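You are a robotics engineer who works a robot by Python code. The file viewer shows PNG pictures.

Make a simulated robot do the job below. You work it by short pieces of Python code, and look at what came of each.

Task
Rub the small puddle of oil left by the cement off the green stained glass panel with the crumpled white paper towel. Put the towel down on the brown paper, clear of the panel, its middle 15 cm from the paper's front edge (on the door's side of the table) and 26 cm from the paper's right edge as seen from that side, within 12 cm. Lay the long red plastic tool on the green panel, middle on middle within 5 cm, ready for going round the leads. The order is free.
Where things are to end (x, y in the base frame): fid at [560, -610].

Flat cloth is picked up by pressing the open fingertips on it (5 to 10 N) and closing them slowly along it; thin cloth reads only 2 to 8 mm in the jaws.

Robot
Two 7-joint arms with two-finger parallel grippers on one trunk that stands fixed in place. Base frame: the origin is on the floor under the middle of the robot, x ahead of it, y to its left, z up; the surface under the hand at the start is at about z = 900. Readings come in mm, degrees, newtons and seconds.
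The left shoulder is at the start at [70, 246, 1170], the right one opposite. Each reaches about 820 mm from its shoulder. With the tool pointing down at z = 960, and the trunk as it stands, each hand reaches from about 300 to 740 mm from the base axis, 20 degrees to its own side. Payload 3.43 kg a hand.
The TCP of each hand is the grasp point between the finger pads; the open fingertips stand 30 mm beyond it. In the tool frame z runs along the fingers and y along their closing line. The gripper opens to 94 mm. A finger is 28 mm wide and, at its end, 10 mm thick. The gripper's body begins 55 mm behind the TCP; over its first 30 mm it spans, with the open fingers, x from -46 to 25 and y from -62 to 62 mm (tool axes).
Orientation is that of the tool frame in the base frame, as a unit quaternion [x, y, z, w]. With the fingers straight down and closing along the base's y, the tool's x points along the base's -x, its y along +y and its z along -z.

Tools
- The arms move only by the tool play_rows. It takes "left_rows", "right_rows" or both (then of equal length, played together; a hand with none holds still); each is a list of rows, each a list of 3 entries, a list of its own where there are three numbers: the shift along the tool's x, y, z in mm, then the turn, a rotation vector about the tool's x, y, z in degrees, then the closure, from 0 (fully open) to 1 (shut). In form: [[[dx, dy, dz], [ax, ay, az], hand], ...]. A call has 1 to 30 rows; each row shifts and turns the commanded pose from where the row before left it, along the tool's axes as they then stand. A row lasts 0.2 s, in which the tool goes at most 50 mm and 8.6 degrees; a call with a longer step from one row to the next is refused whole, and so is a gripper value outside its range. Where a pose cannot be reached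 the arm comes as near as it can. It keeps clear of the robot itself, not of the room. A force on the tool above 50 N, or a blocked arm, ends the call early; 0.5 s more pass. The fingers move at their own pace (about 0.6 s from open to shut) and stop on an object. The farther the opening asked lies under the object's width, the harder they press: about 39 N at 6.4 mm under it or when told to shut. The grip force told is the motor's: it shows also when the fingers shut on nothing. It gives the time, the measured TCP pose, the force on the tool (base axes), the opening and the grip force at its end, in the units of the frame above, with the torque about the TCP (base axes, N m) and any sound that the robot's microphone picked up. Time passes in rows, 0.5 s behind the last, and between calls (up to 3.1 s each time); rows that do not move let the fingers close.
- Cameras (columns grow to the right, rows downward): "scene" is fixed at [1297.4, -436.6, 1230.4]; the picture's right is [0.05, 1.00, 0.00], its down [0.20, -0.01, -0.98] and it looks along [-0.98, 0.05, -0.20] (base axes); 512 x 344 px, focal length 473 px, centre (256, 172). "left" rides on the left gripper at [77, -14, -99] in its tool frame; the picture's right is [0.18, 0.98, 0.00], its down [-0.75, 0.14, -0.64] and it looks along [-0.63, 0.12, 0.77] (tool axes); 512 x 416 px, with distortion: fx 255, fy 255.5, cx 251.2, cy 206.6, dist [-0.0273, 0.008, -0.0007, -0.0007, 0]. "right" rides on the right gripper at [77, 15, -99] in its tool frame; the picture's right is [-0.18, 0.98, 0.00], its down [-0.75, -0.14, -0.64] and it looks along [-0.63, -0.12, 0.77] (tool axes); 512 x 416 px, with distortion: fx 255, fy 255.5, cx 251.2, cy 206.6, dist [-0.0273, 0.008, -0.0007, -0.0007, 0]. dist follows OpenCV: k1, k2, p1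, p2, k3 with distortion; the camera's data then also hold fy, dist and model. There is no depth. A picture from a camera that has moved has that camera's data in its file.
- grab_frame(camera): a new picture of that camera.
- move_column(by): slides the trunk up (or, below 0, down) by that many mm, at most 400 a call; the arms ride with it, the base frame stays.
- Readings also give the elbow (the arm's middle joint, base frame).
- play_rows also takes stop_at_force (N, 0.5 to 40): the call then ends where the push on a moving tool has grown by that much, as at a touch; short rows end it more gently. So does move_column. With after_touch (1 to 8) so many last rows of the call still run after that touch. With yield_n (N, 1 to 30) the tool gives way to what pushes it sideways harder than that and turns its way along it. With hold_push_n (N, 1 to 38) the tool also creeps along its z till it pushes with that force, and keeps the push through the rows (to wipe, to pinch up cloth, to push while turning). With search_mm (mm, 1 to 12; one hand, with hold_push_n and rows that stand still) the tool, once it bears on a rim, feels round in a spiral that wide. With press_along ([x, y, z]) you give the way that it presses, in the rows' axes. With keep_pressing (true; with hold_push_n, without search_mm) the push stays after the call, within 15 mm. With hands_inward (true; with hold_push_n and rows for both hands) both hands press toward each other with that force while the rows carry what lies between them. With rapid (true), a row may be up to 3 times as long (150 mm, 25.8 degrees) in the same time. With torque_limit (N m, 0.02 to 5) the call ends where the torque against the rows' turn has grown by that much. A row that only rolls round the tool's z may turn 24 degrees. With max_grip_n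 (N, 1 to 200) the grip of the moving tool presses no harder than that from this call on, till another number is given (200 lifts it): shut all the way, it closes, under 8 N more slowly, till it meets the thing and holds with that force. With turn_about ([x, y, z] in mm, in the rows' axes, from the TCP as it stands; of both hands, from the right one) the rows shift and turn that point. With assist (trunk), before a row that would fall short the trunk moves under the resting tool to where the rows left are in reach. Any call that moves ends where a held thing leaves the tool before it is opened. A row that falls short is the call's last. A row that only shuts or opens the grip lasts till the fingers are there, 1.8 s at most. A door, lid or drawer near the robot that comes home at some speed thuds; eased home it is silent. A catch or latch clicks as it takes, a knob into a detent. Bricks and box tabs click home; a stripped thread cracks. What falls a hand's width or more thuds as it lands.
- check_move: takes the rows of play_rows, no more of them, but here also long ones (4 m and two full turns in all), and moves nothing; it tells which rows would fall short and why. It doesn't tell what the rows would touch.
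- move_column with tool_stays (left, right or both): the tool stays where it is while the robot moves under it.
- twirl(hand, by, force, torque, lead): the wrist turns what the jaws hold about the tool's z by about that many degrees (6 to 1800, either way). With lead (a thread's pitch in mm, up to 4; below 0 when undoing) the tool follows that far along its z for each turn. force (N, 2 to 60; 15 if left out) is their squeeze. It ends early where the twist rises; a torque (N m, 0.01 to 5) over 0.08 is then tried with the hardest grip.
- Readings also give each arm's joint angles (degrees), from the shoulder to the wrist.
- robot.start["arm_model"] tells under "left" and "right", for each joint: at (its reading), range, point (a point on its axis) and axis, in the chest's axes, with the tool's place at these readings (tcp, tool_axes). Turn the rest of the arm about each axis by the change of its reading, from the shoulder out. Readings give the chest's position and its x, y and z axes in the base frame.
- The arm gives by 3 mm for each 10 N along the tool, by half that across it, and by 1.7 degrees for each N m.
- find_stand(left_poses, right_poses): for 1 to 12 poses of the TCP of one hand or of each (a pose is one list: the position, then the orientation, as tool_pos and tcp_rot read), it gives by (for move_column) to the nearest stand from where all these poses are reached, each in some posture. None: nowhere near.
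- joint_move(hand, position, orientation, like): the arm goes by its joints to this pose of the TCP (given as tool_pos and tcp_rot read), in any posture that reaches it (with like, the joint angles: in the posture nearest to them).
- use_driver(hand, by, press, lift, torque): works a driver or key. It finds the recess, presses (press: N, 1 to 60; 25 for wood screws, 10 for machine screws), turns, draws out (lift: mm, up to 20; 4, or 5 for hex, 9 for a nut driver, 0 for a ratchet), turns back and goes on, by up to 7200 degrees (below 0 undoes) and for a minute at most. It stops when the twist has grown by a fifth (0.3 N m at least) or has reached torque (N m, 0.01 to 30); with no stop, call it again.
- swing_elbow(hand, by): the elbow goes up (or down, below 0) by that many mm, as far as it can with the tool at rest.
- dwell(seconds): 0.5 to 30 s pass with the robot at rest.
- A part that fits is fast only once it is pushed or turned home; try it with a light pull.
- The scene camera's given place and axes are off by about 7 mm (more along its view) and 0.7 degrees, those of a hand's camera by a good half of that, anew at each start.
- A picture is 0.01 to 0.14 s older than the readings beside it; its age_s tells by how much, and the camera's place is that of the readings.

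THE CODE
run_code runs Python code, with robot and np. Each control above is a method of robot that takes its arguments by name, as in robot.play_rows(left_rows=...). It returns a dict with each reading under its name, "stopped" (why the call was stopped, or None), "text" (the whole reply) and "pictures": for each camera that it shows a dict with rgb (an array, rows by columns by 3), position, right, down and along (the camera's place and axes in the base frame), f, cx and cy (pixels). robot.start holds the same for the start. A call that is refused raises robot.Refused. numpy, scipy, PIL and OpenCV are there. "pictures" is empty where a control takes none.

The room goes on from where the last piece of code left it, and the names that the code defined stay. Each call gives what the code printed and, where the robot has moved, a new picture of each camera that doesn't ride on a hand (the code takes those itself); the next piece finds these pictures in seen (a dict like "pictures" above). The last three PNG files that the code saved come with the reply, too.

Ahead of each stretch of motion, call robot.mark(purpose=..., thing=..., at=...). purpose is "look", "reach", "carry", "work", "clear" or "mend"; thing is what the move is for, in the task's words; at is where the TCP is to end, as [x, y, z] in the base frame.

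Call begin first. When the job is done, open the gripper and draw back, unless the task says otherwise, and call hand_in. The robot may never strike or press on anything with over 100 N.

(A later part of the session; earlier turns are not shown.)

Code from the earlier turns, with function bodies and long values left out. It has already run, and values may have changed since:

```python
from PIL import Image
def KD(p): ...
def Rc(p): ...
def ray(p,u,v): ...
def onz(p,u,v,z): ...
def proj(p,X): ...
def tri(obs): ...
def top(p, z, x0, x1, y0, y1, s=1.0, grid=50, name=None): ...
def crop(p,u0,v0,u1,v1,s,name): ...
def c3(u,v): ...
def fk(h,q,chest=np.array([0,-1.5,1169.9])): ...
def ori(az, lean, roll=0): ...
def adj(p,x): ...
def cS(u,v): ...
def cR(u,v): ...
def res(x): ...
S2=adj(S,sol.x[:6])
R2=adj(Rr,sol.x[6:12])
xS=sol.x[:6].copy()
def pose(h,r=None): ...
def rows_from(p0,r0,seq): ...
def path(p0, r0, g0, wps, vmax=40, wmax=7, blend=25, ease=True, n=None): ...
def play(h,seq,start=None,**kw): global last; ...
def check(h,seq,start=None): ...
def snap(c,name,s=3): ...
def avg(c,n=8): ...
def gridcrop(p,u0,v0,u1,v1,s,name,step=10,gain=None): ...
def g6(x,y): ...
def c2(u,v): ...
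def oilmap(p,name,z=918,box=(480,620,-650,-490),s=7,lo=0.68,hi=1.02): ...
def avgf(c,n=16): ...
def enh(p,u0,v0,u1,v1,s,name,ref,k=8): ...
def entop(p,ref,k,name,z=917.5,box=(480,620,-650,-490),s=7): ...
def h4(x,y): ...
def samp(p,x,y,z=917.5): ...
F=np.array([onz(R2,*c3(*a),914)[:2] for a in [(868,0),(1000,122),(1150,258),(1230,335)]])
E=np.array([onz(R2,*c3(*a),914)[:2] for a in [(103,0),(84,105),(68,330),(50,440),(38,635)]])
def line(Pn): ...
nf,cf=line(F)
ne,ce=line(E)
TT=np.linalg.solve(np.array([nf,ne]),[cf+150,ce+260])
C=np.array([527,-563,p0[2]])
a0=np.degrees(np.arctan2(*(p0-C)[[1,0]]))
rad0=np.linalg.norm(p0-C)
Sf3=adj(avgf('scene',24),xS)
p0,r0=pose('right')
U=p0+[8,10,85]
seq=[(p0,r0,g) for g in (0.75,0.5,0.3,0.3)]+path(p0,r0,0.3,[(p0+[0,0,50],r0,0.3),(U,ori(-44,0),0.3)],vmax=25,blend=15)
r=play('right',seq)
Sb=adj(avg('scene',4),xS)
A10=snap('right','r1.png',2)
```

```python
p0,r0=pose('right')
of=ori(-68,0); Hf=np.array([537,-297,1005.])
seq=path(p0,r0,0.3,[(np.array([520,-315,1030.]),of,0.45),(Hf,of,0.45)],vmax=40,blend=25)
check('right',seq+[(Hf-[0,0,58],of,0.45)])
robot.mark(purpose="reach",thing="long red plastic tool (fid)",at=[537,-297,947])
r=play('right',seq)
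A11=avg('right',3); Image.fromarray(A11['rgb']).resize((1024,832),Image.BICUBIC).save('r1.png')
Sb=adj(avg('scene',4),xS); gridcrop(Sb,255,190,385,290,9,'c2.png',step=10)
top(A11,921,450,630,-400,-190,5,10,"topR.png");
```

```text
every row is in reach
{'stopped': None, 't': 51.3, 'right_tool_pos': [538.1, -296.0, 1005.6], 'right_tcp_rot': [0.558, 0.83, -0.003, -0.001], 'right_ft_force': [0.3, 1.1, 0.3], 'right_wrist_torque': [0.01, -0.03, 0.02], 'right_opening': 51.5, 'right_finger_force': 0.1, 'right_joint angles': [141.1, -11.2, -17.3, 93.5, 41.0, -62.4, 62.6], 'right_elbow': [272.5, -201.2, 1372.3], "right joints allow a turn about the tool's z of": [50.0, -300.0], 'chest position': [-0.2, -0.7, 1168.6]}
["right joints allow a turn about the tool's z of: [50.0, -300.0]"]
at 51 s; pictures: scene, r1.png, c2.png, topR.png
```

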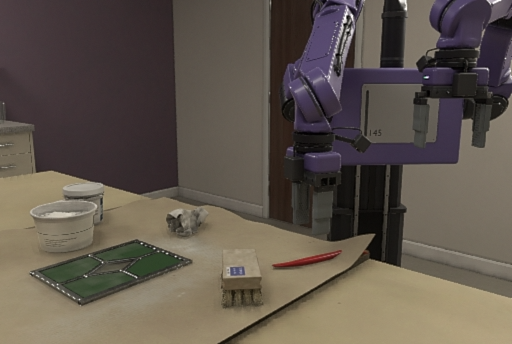

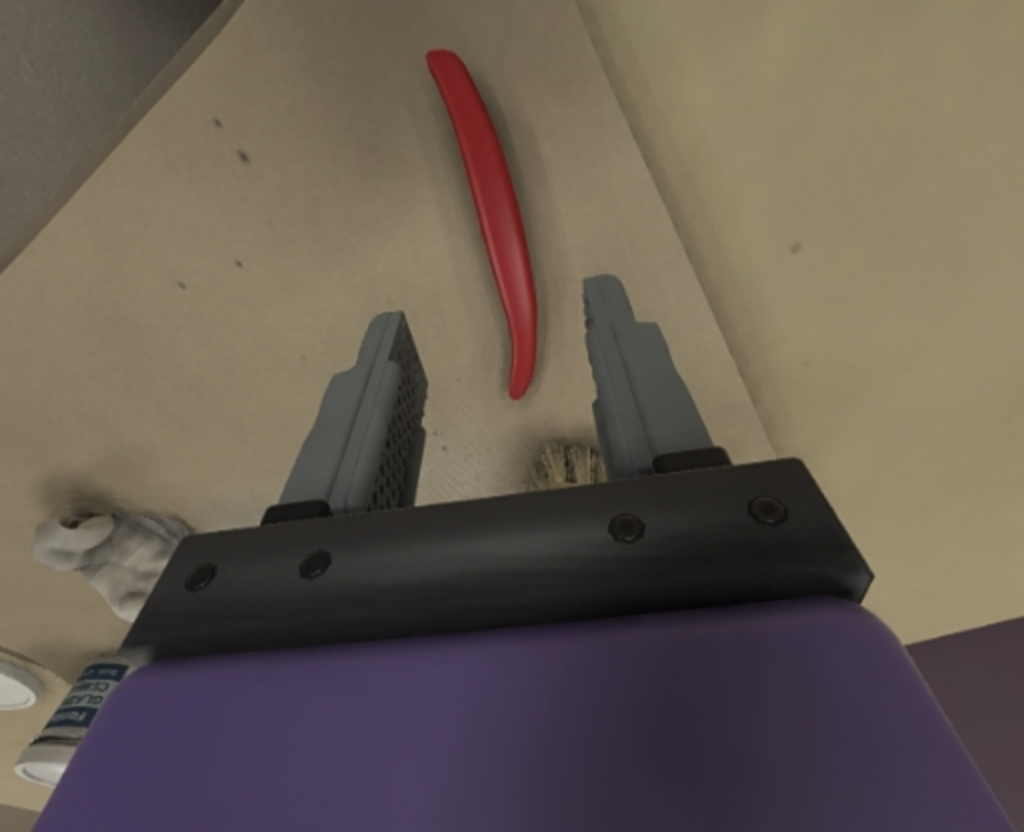

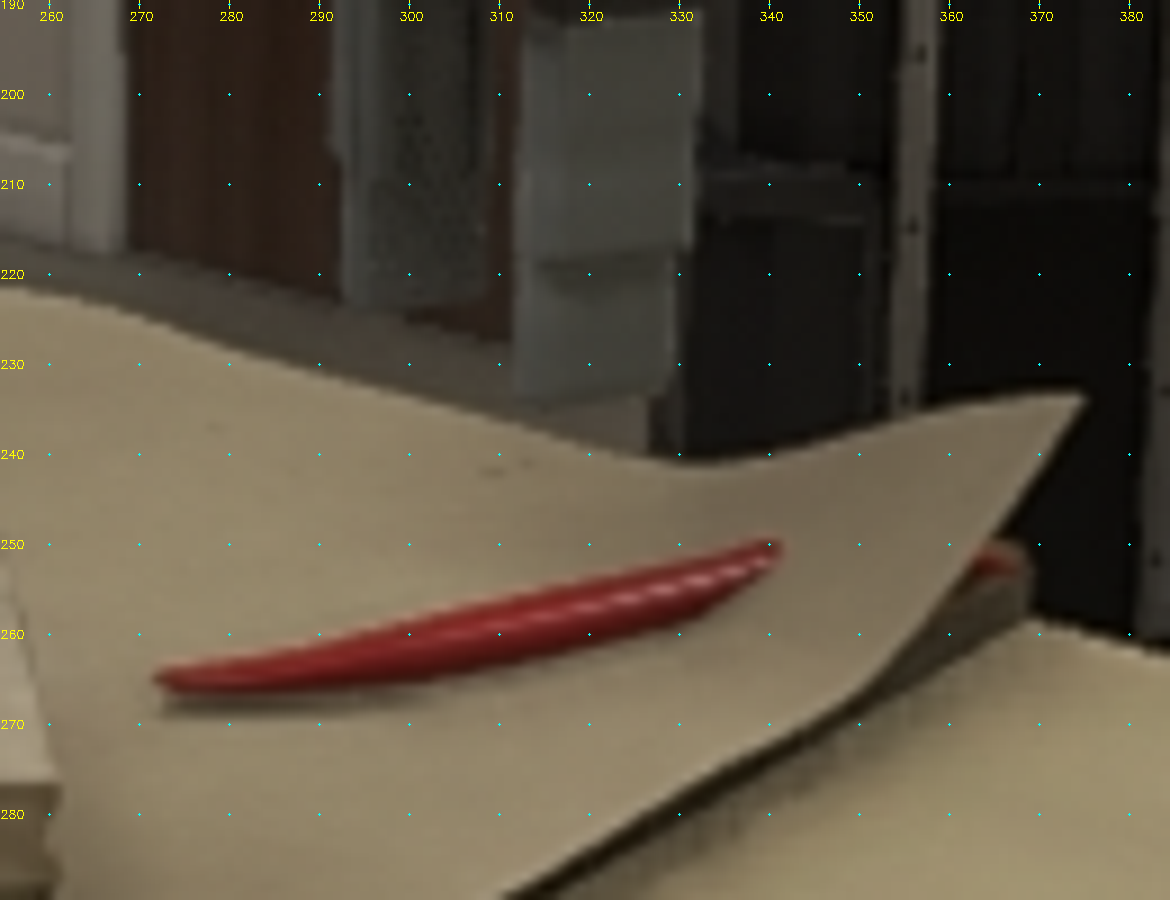

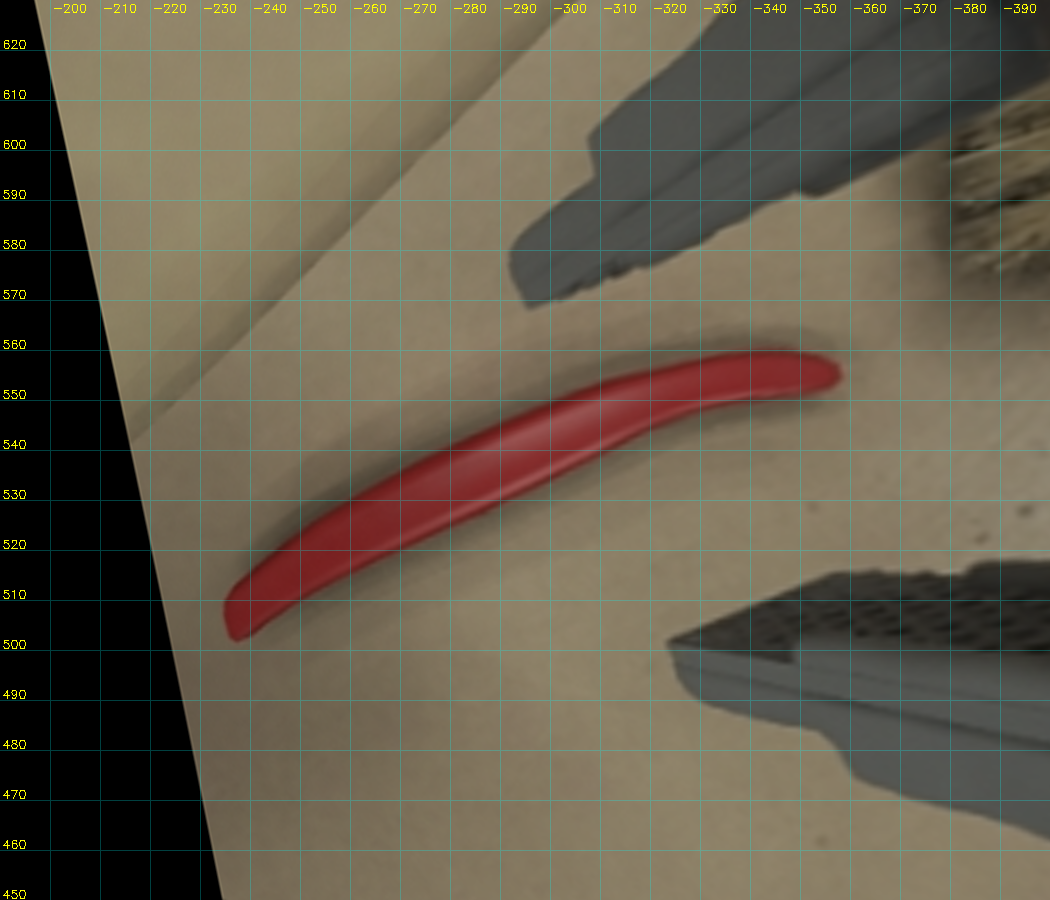

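```python
p0,r0=pose('right')
of=ori(-65,0); Gf=np.array([540,-292,944.5])
robot.mark(purpose="reach",thing="long red plastic tool (fid)",at=list(map(float,Gf)))
Hh=Gf+[0,0,9]
r=play('right',path(p0,r0,0.45,[(Hh,of,0.55)],vmax=22))
p1,r1=pose('right')
r=play('right',[(p1+(Gf-p1)*f,of,0.55) for f in (0.4,0.7,0.88,1.0)],stop_at_force=3)
p1,r1=pose('right')
up=np.array([0,0,1.0]) if r['stopped'] else np.zeros(3)
r=play('right',[(p1+up,r1,0.7),(p1+up,r1,1),(p1+up,r1,1)],max_grip_n=20)
A12=snap('right','r1.png',2)
Sb=adj(avg('scene',4),xS); gridcrop(Sb,255,190,385,290,9,'c2.png',step=10);
```

```text
{'stopped': None, 't': 52.8, 'right_tool_pos': [539.0, -291.7, 951.9], 'right_tcp_rot': [0.538, 0.843, 0.001, -0.002], 'right_ft_force': [1.1, -0.3, -0.5], 'right_wrist_torque': [-0.01, 0.03, -0.03], 'right_opening': 42.3, 'right_finger_force': 0.0, 'right_joint angles': [135.1, -9.8, -15.7, 93.3, 39.8, -54.6, 57.0], 'right_elbow': [291.7, -204.4, 1350.7], "right joints allow a turn about the tool's z of": [70.0, -290.0], 'chest position': [0.1, -0.8, 1168.5]}
["right joints allow a turn about the tool's z of: [70.0, -290.0]"]
{'stopped': None, 't': 54.0, 'right_tool_pos': [540.1, -290.9, 945.3], 'right_tcp_rot': [0.538, 0.843, 0.0, 0.004], 'right_ft_force': [-0.6, -0.2, -0.1], 'right_wrist_torque': [0.03, 0.01, 0.01], 'right_opening': 42.3, 'right_finger_force': 0.0, 'right_joint angles': [134.4, -10.1, -15.7, 93.6, 39.6, -52.9, 56.5], 'right_elbow': [294.1, -203.2, 1348.9], "right joints allow a turn about the tool's z of": [70.0, -290.0], 'chest position': [0.2, -0.9, 1168.5]}
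["right joints allow a turn about the tool's z of: [70.0, -290.0]"]
{'stopped': None, 't': 55.8, 'right_tool_pos': [540.6, -291.2, 945.5], 'right_tcp_rot': [0.538, 0.843, 0.0, 0.004], 'right_ft_force': [0.4, -0.1, -1.2], 'right_mean force': [-0.26, 0.01, -0.27], 'right_wrist_torque': [0.01, -0.02, 0.02], 'right_opening': 14.2, 'right_finger_force': 17.4, 'right_joint angles': [134.3, -10.0, -15.7, 93.4, 39.6, -53.0, 56.5], 'right_elbow': [295.2, -206.5, 1345.5], "right joints allow a turn about the tool's z of": [70.0, -290.0], 'chest position': [0.1, -0.8, 1168.5]}
["right joints allow a turn about the tool's z of: [70.0, -290.0]"]
at 57 s; pictures: scene, r1.png, c2.png
```

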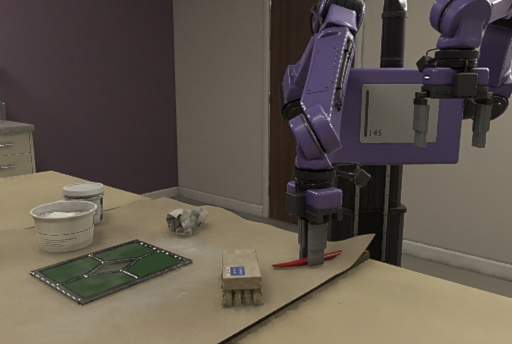

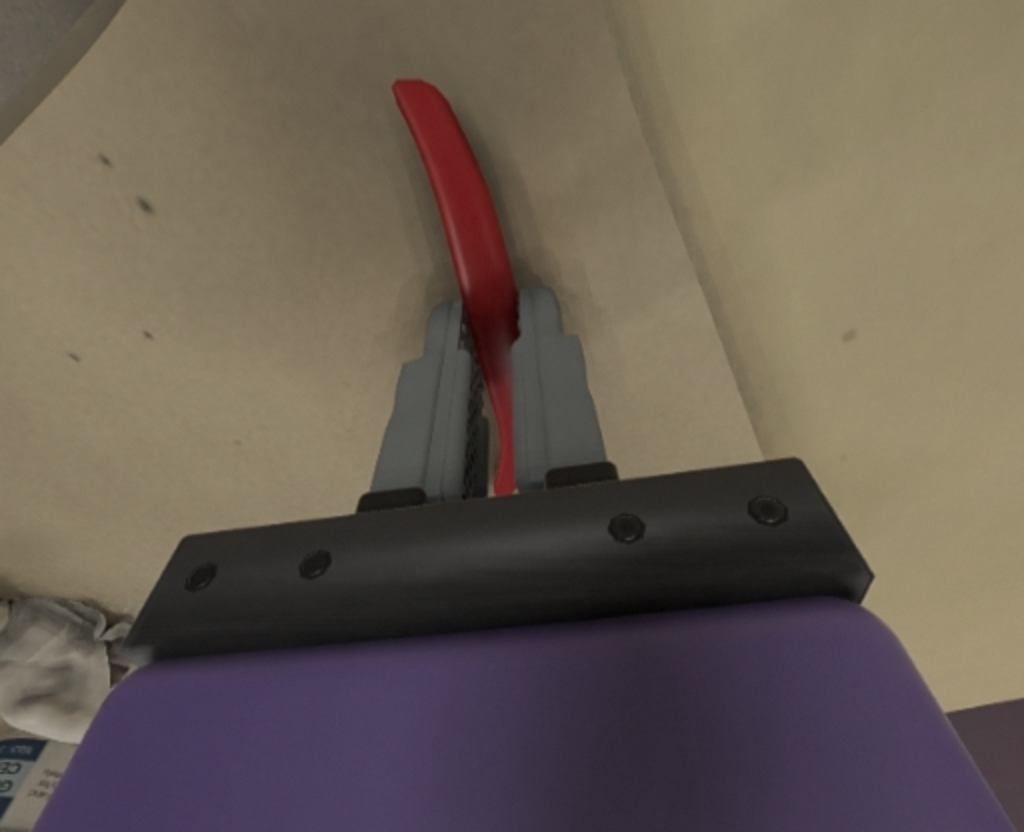

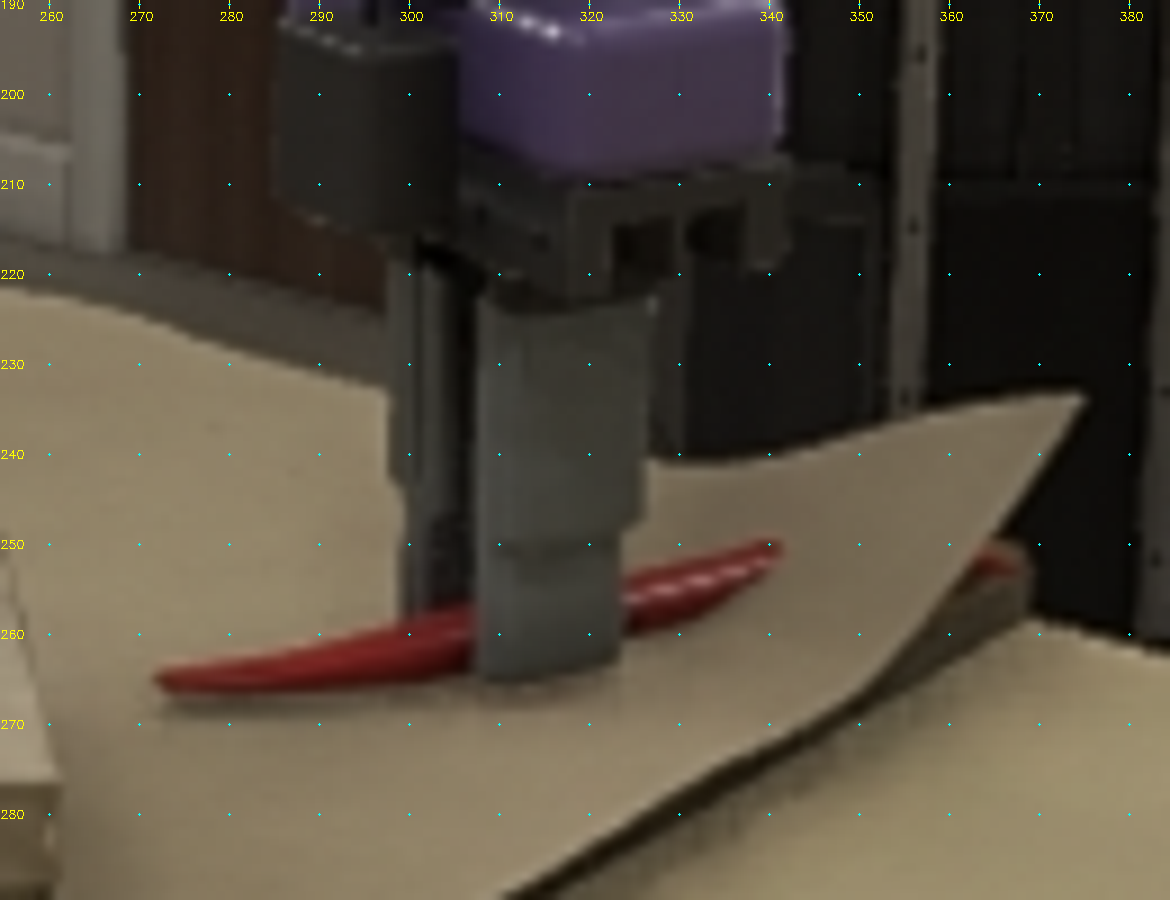

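```python
p0,r0=pose('right')
op=ori(-58,0); Pl=np.array([552,-614,951.]); Hp=Pl+[0,0,35]
seq=path(p0,r0,1,[(p0+[-6,0,70],r0,1),(np.array([532,-420,1022.]),ori(-63,0),1),(np.array([549,-595,1012.]),op,1),(Hp,op,1)],vmax=36,blend=25)
check('right',seq+[(Pl,op,1)])
robot.mark(purpose="carry",thing="long red plastic tool (fid)",at=list(map(float,Pl)))
r=play('right',seq)
A13=avgf('right',12); Image.fromarray(A13['rgb'][:270,60:450]).resize((1365,945),Image.BICUBIC).save('r1.png')
top(A13,919.5,400,700,-780,-470,3.3,25,"topR.png")
Sb=adj(avg('scene',4),xS); gridcrop(Sb,20,180,240,320,6,'c1.png',step=20);
```

```text
every row is in reach
{'stopped': None, 't': 60.2, 'right_tool_pos': [552.5, -618.9, 982.3], 'right_tcp_rot': [0.486, 0.874, 0.002, -0.001], 'right_ft_force': [0.3, 0.3, -0.2], 'right_wrist_torque': [-0.01, -0.01, 0.03], 'right_opening': 14.2, 'right_finger_force': 16.9, 'right_joint angles': [114.4, 31.3, -24.4, 38.8, 36.2, -86.5, 42.3], 'right_elbow': [300.7, -408.1, 1242.1], "right joints allow a turn about the tool's z of": [130.0, -230.0], 'chest position': [-0.2, -0.5, 1170.1]}
["right joints allow a turn about the tool's z of: [130.0, -230.0]"]
at 61 s; pictures: scene, r1.png, topR.png, c1.png
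```

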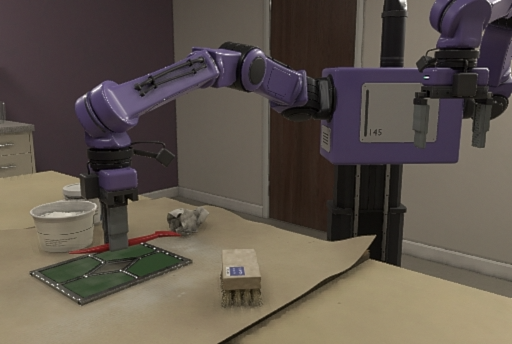

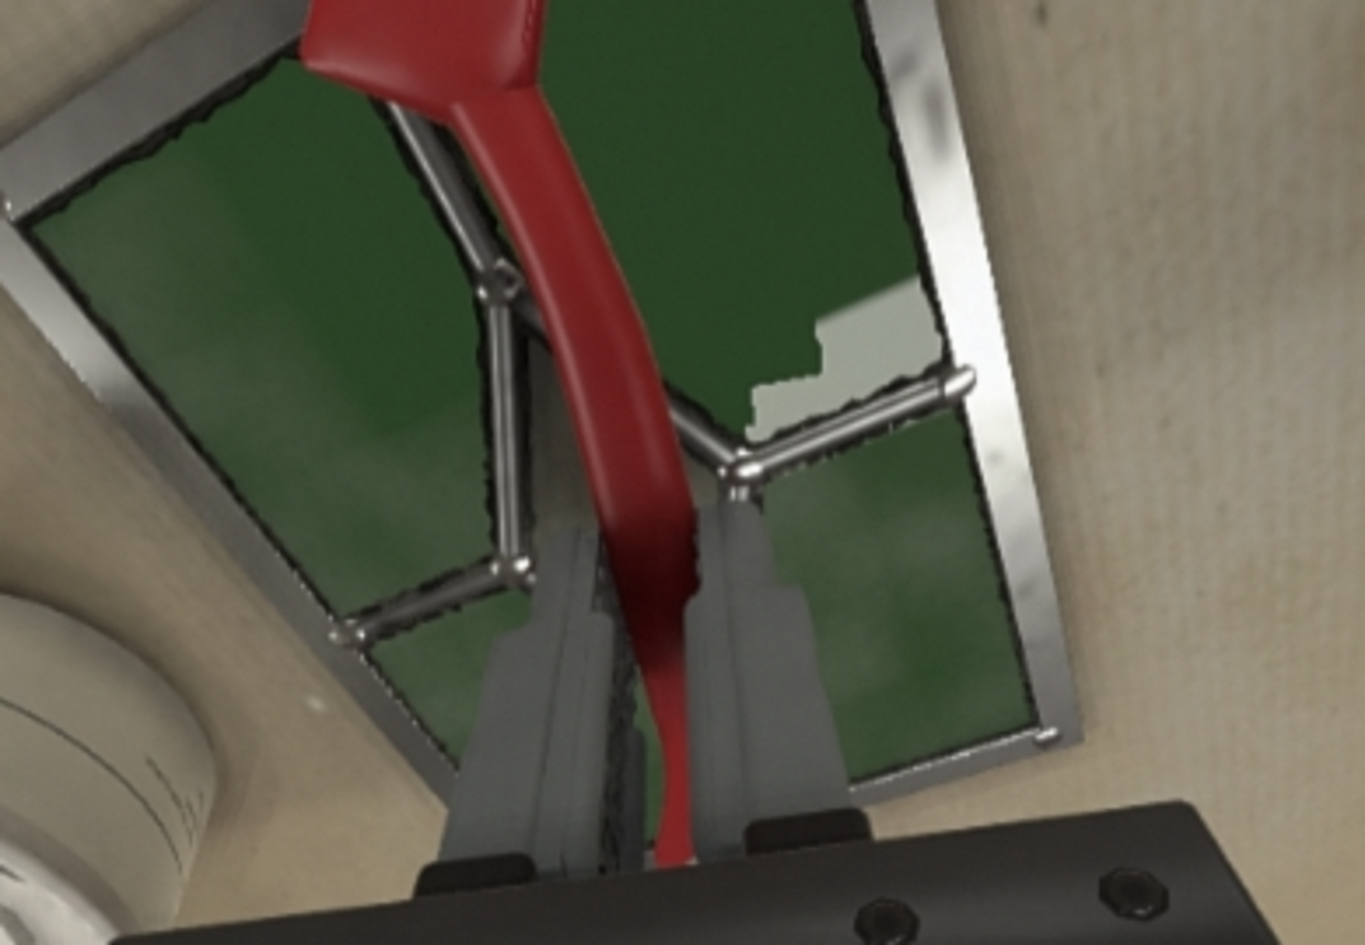

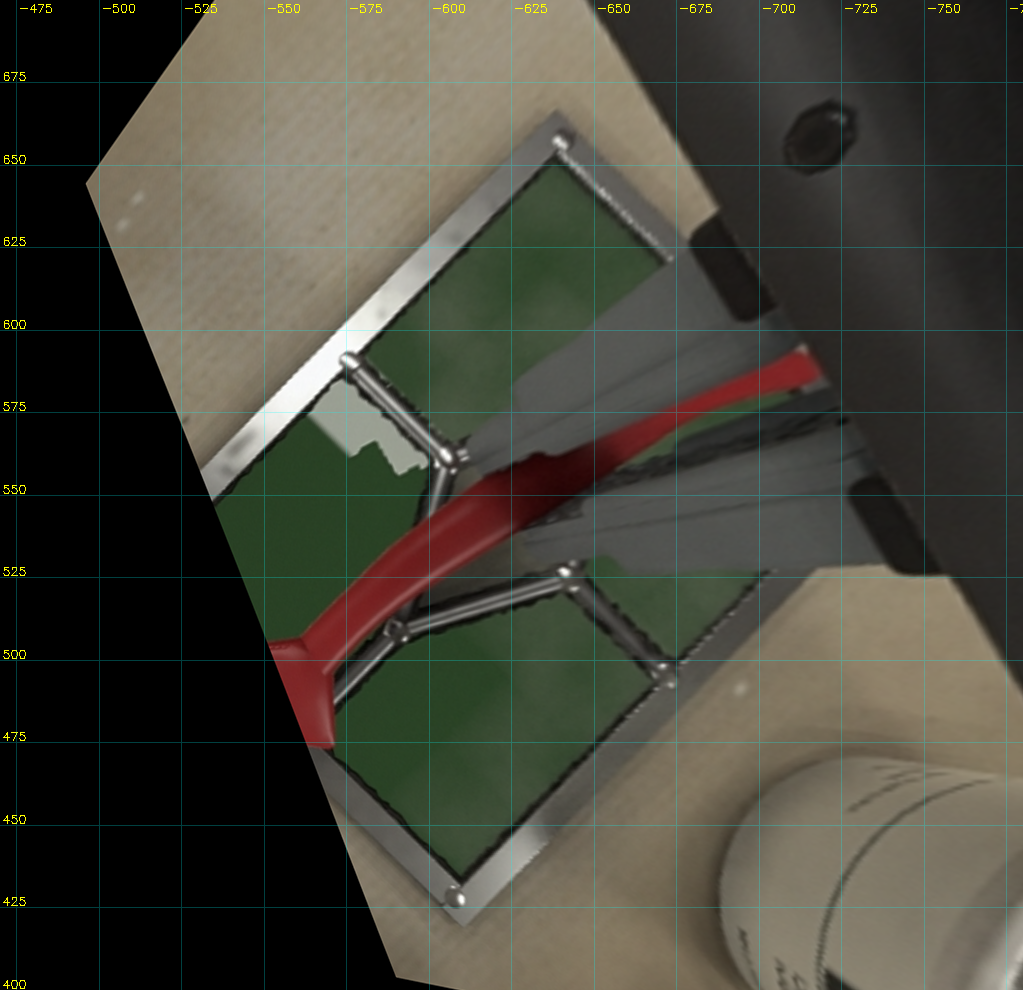

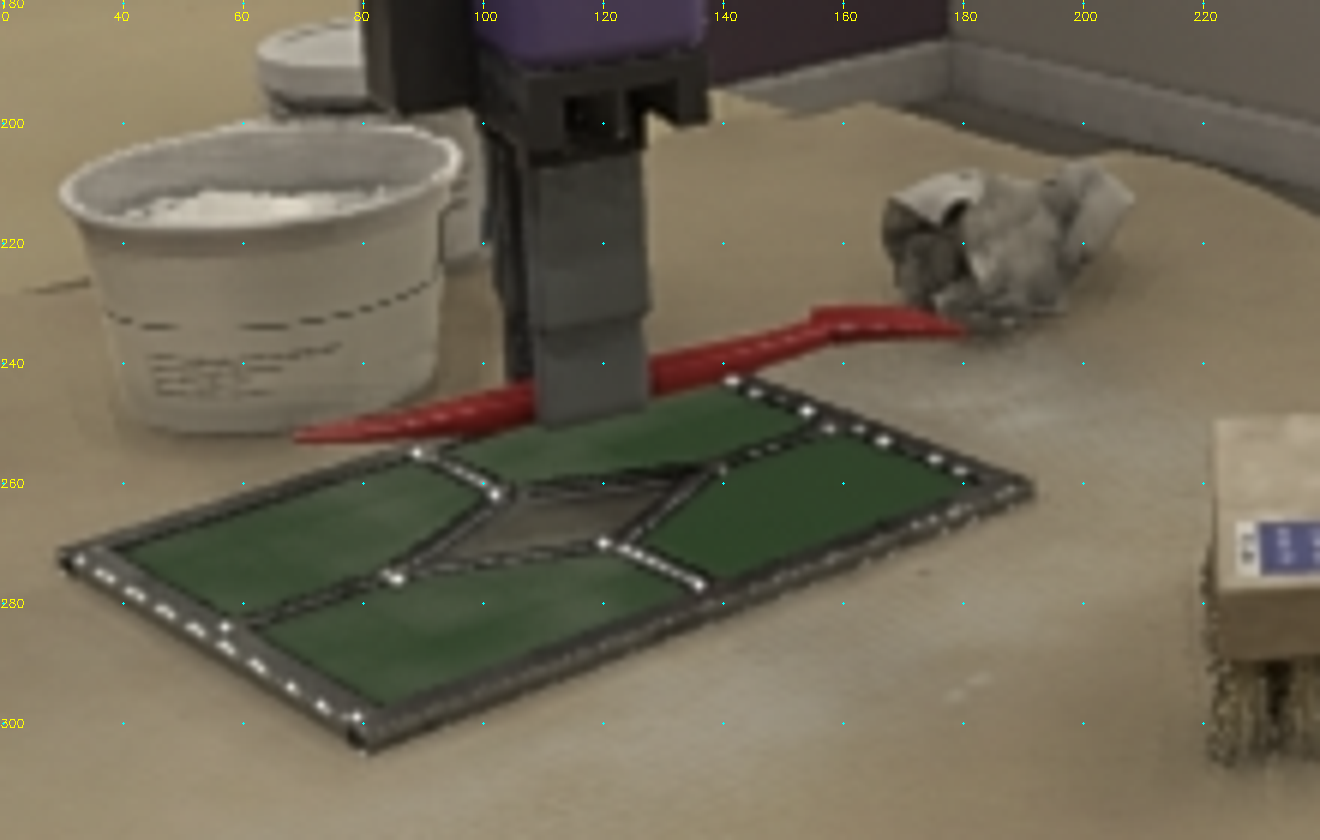

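```python
t,rr=pose('right')
zf=t[2]-27
e1=onz(Sb,68.5,252,zf); e2=onz(Sb,180.5,234,zf); print(t,e1.round(),e2.round(),np.linalg.norm(e1-e2))
# where the scene rays meet the vertical plane of the fid
def onplane(p,u,v,c,n):
    o,d=ray(p,u,v); return o+d*((c-o)@n)/(d@n)
n=rr.apply([0,1,0])
for off in (0,-8,-15):
    print(off,[ (rr.inv().apply(onplane(Sb,*q,t+n*off,n)-t)).round() for q in [(68.5,252),(180.5,234),(155,233)]])
entop(A13,(265,50),14,'c2.png',box=(460,620,-660,-500),s=6)
gridcrop(Sb,60,215,190,270,10,'c1.png',step=10);
```

```text
[ 552.5 -618.9  982.3] [ 578. -683.  955.] [ 501. -516.  955.] 184.02038383735848
0 [array([-71.,  -0.,  22.]), array([119.,  -0.,  31.]), array([71., -0., 20.])]
-8 [array([-69.,  -8.,  25.]), array([123.,  -8.,  34.]), array([75., -8., 23.])]
-15 [array([-68., -15.,  28.]), array([126., -15.,  37.]), array([ 78., -15.,  25.])]
at 61 s; pictures: c2.png, c1.png
```

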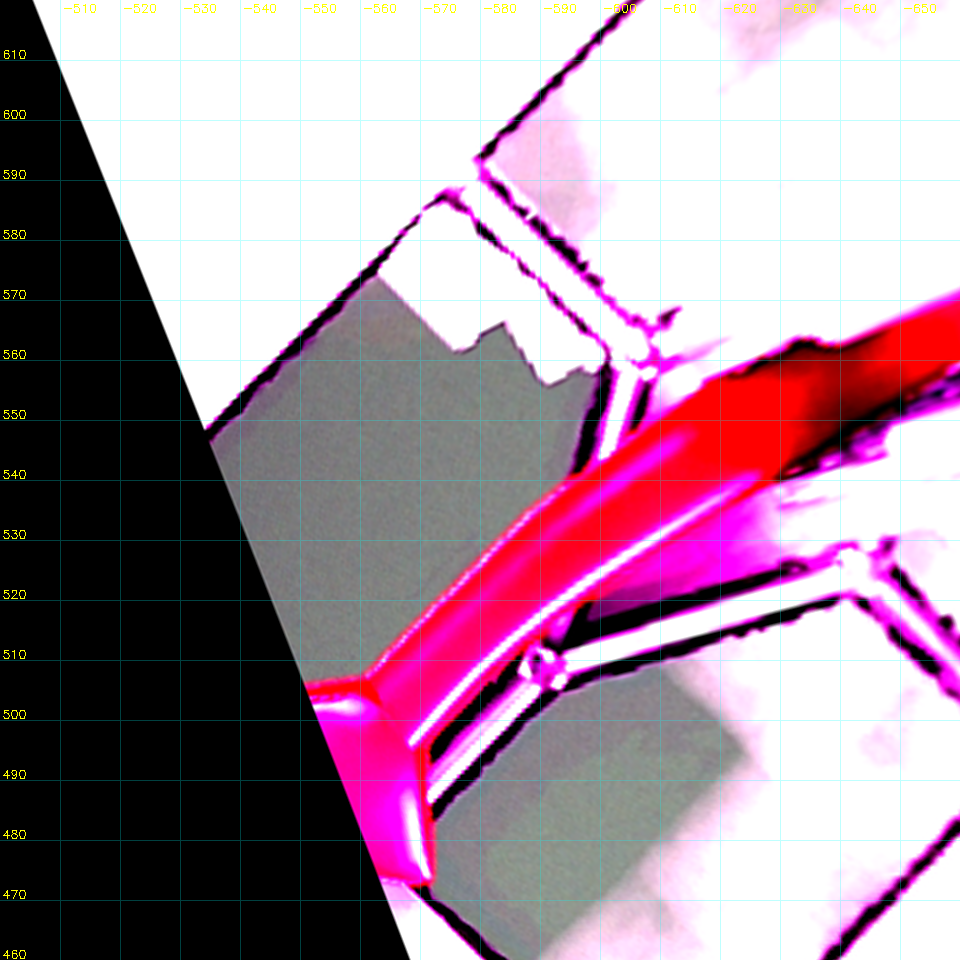

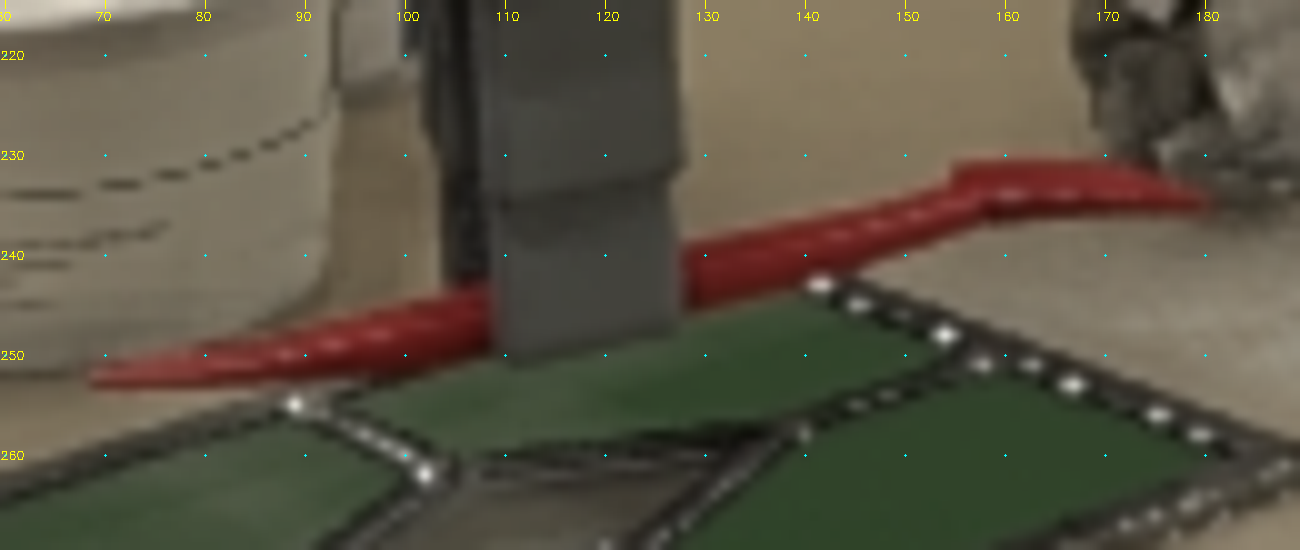

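```python
p0,r0=pose('right')
op=ori(-57,0); Pl=np.array([554,-633,950.]); Hh=Pl+[0,0,9]
seq=path(p0,r0,1,[(Hh,op,1)],vmax=14)
check('right',seq+[(Pl,op,1)])
robot.mark(purpose="carry",thing="long red plastic tool (fid)",at=[554,-633,951.5])
r=play('right',seq)
p1,r1=pose('right')
zs=np.arange(p1[2]-2,948.4,-1.3)
r=play('right',[(np.array([Pl[0],Pl[1],z]),op,1) for z in zs],stop_at_force=2)
A14=snap('right','r1.png',2)
Sb=adj(avg('scene',4),xS); gridcrop(Sb,20,200,210,320,7,'c1.png',step=20);
```

```text
every row is in reach
{'stopped': None, 't': 62.5, 'right_tool_pos': [553.6, -630.5, 961.6], 'right_tcp_rot': [0.474, 0.88, -0.003, 0.0], 'right_ft_force': [0.6, -0.2, 0.4], 'right_wrist_torque': [0.03, 0.01, 0.02], 'right_opening': 14.2, 'right_finger_force': 17.1, 'right_joint angles': [106.9, 34.0, -21.4, 30.0, 37.6, -88.8, 41.6], 'right_elbow': [302.6, -417.3, 1209.4], "right joints allow a turn about the tool's z of": [130.0, -220.0], 'chest position': [-0.1, -0.4, 1170.1]}
["right joints allow a turn about the tool's z of: [130.0, -220.0]"]
{'stopped': "stopped in row 9 (right hand): the force on the tool changed by as much as was asked; the commanded pose now lies on the row's line, as far along as the tool got", 't': 65.1, 'right_tool_pos': [554.6, -632.2, 951.6], 'right_tcp_rot': [0.479, 0.878, 0.003, 0.0], 'right_ft_force': [0.1, 0.1, 1.0], 'right_wrist_torque': [-0.01, 0.04, -0.03], 'right_opening': 14.2, 'right_finger_force': 16.8, 'right_joint angles': [104.2, 34.9, -20.0, 27.3, 38.6, -89.2, 42.1], 'right_elbow': [301.0, -419.9, 1199.7], "right joints allow a turn about the tool's z of": [130.0, -220.0], 'chest position': [-0.1, -0.7, 1170.1]}
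["right joints allow a turn about the tool's z of: [130.0, -220.0]", "stopped in row 9 (right hand): the force on the tool changed by as much as was asked; the commanded pose now lies on the row's line, as far along as the tool got"]
at 66 s; pictures: scene, r1.png, c1.png
```

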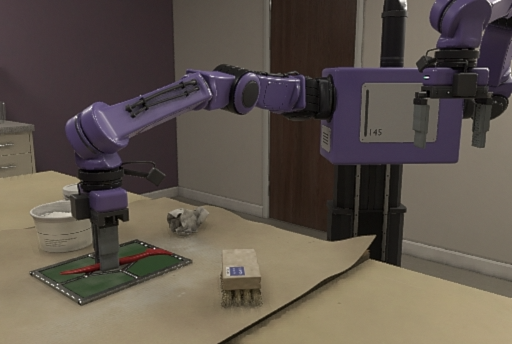

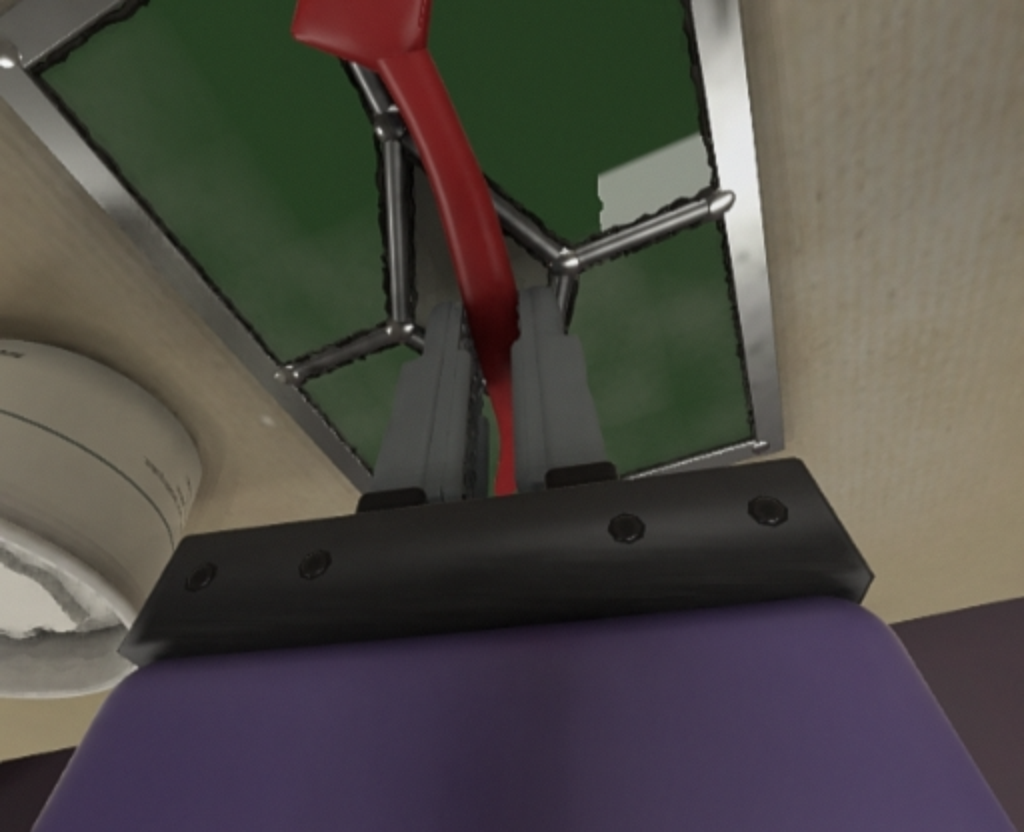

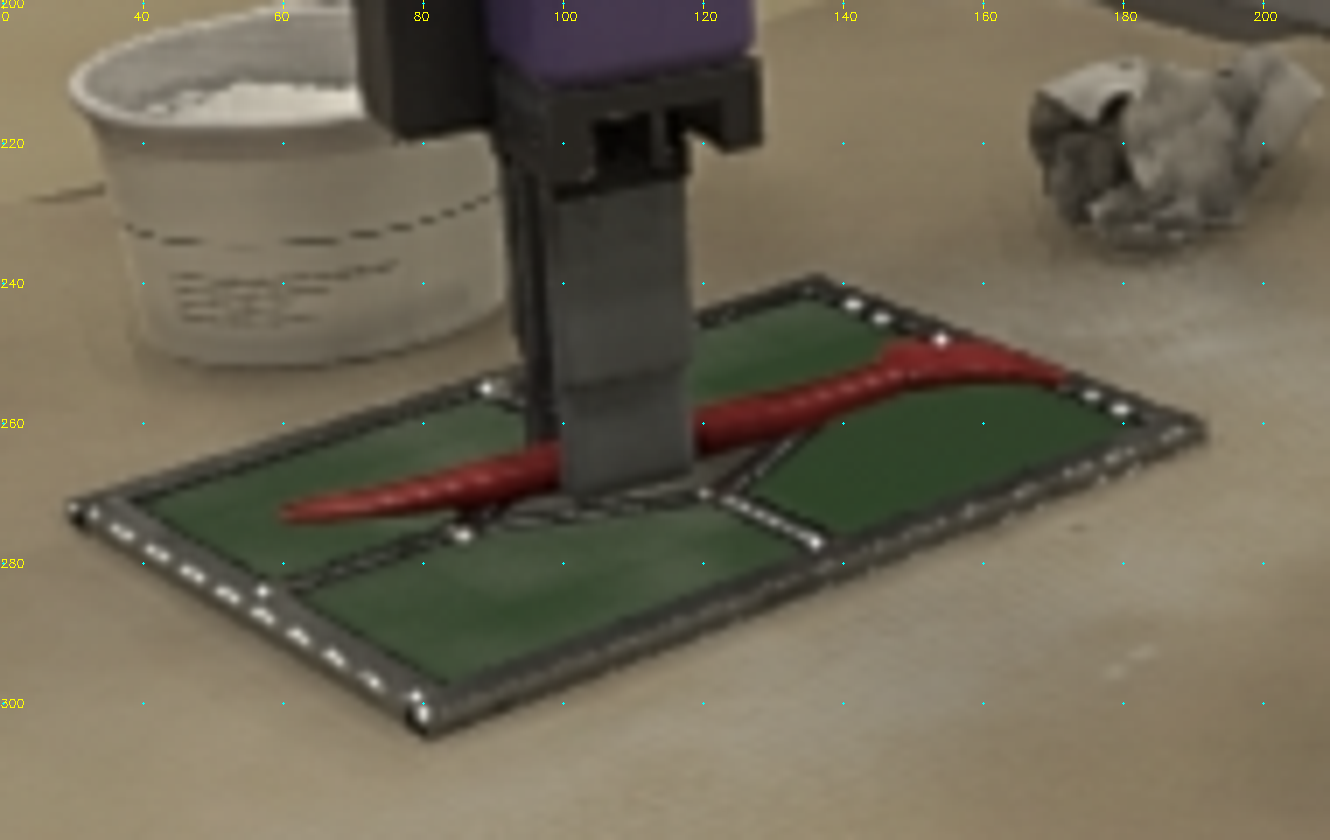

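```python
p0,r0=pose('right')
U=np.array([480,-540,1120.])
seq=[(p0,r0,0.8),(p0,r0,0.68),(p0,r0,0.66)]+path(p0,r0,0.66,[(p0+[-1,1,20],r0,0.66),(p0+[-8,9,70],r0,0.4),(U,r0,0)],vmax=35,blend=15)
check('right',seq)
robot.mark(purpose="clear",thing="long red plastic tool (fid)",at=list(map(float,U)))
r=play('right',seq)
A15=avgf('right',8); Image.fromarray(A15['rgb']).resize((1280,1040),Image.BICUBIC).save('r1.png')
top(A15,920,280,700,-800,-400,2.6,25,"topR.png")
Sb=adj(avg('scene',6),xS); gridcrop(Sb,20,175,280,320,5,'c1.png',step=20);
```

```text
every row is in reach
{'stopped': None, 't': 69.2, 'right_tool_pos': [479.2, -541.6, 1119.5], 'right_tcp_rot': [0.478, 0.878, 0.001, -0.001], 'right_ft_force': [0.5, -0.3, 0.9], 'right_wrist_torque': [-0.01, 0.0, 0.0], 'right_opening': 91.4, 'right_finger_force': 0.1, 'right_joint angles': [150.9, 15.4, -34.4, 78.2, 28.9, -82.6, 42.1], 'right_elbow': [226.4, -338.6, 1398.4], "right joints allow a turn about the tool's z of": [140.0, -270.0], 'chest position': [0.2, -1.0, 1170.1]}
["right joints allow a turn about the tool's z of: [140.0, -270.0]"]
at 69 s; pictures: scene, r1.png, topR.png, c1.png
```

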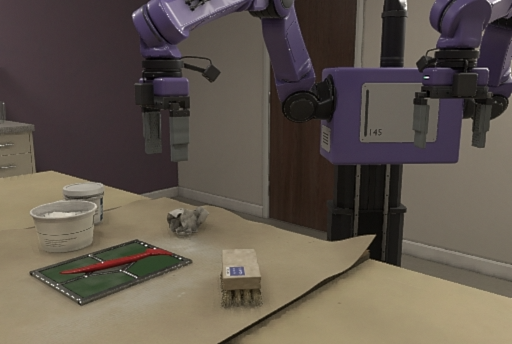

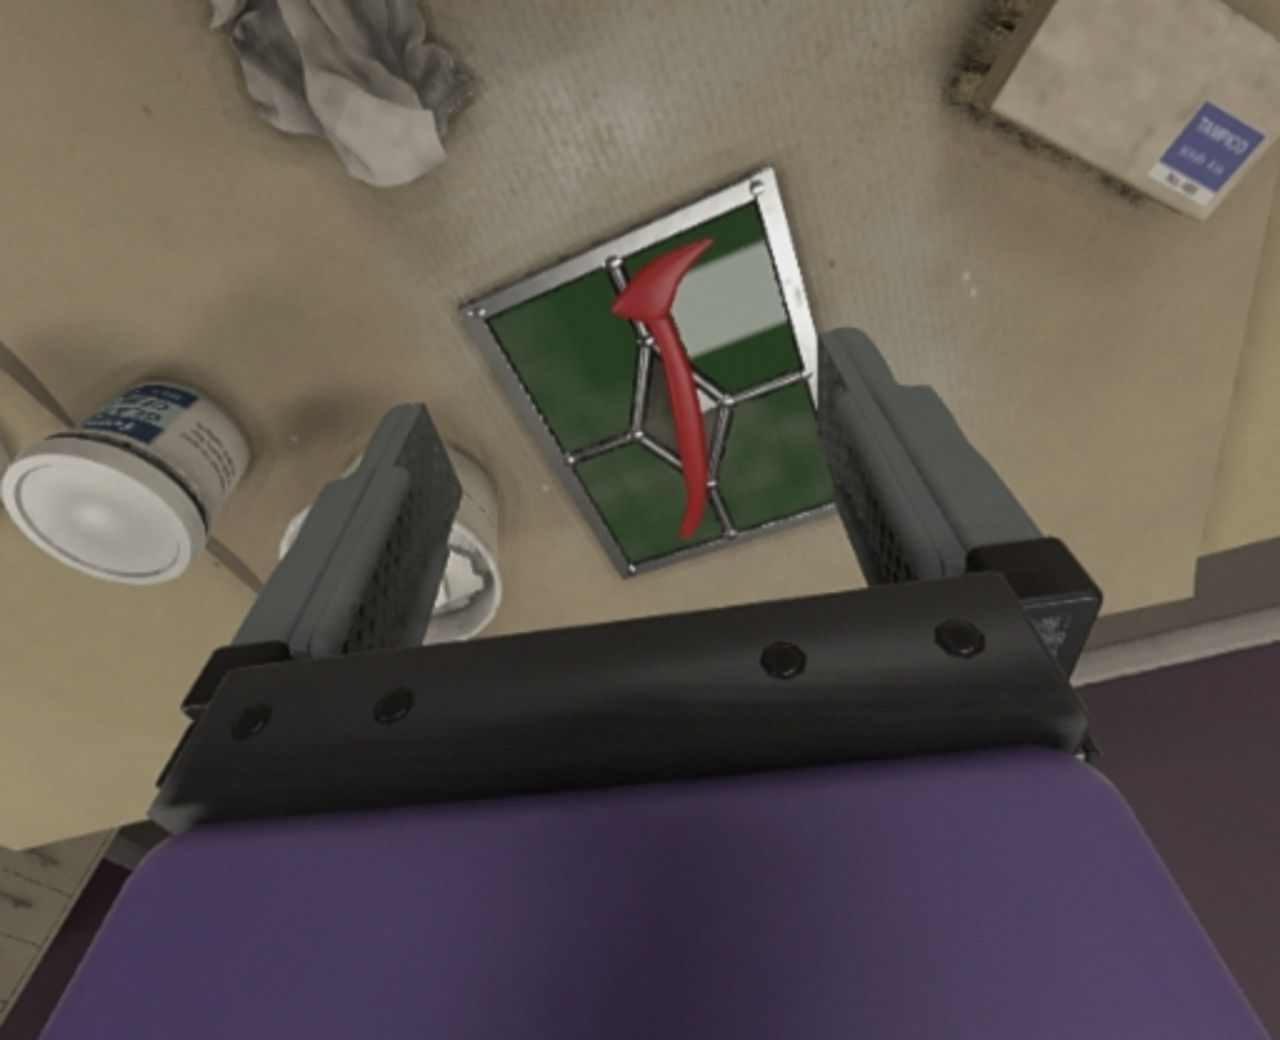

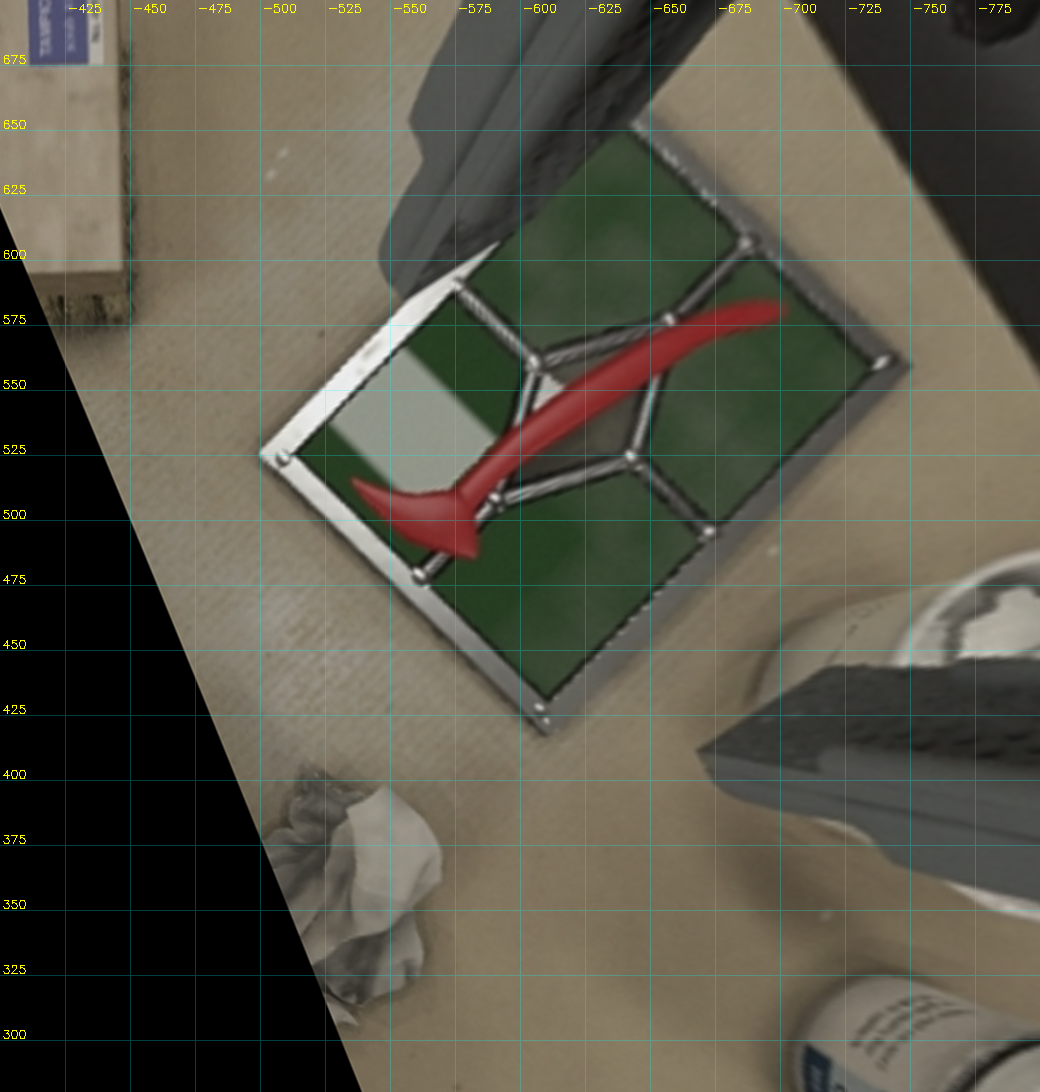

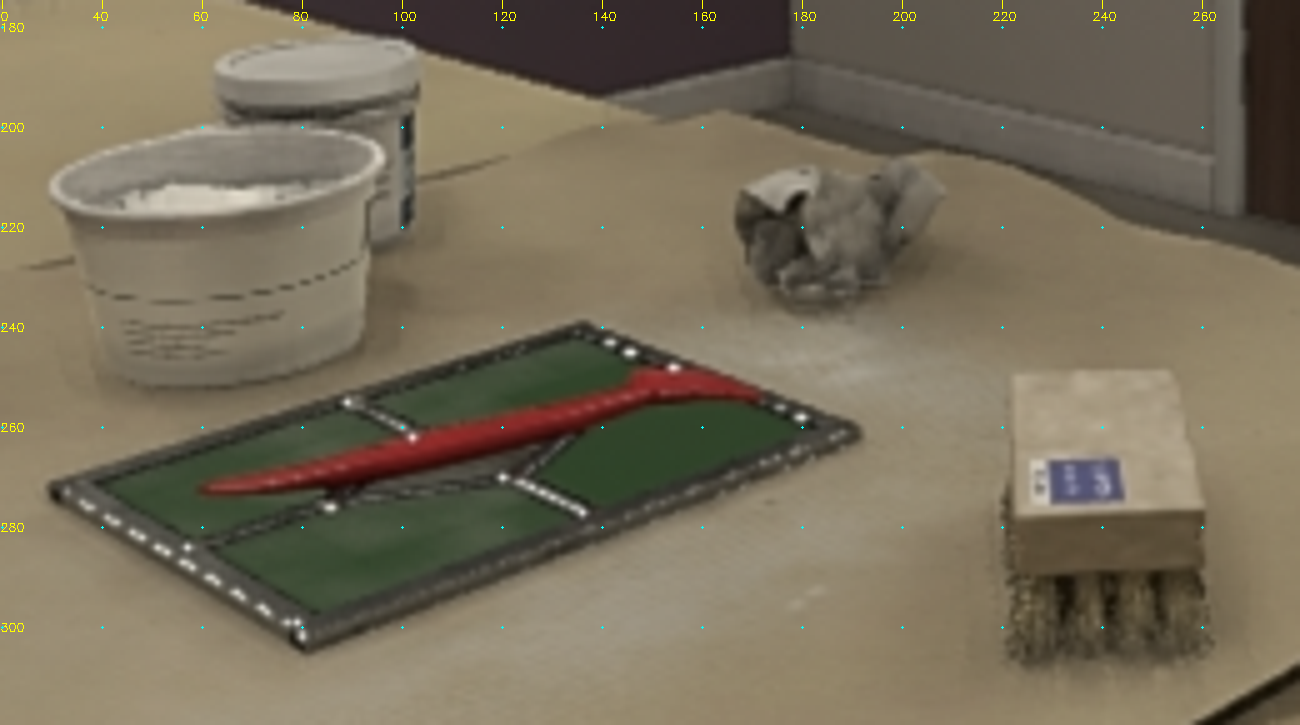

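Request:
hand_in()

```text
Handed in.
```

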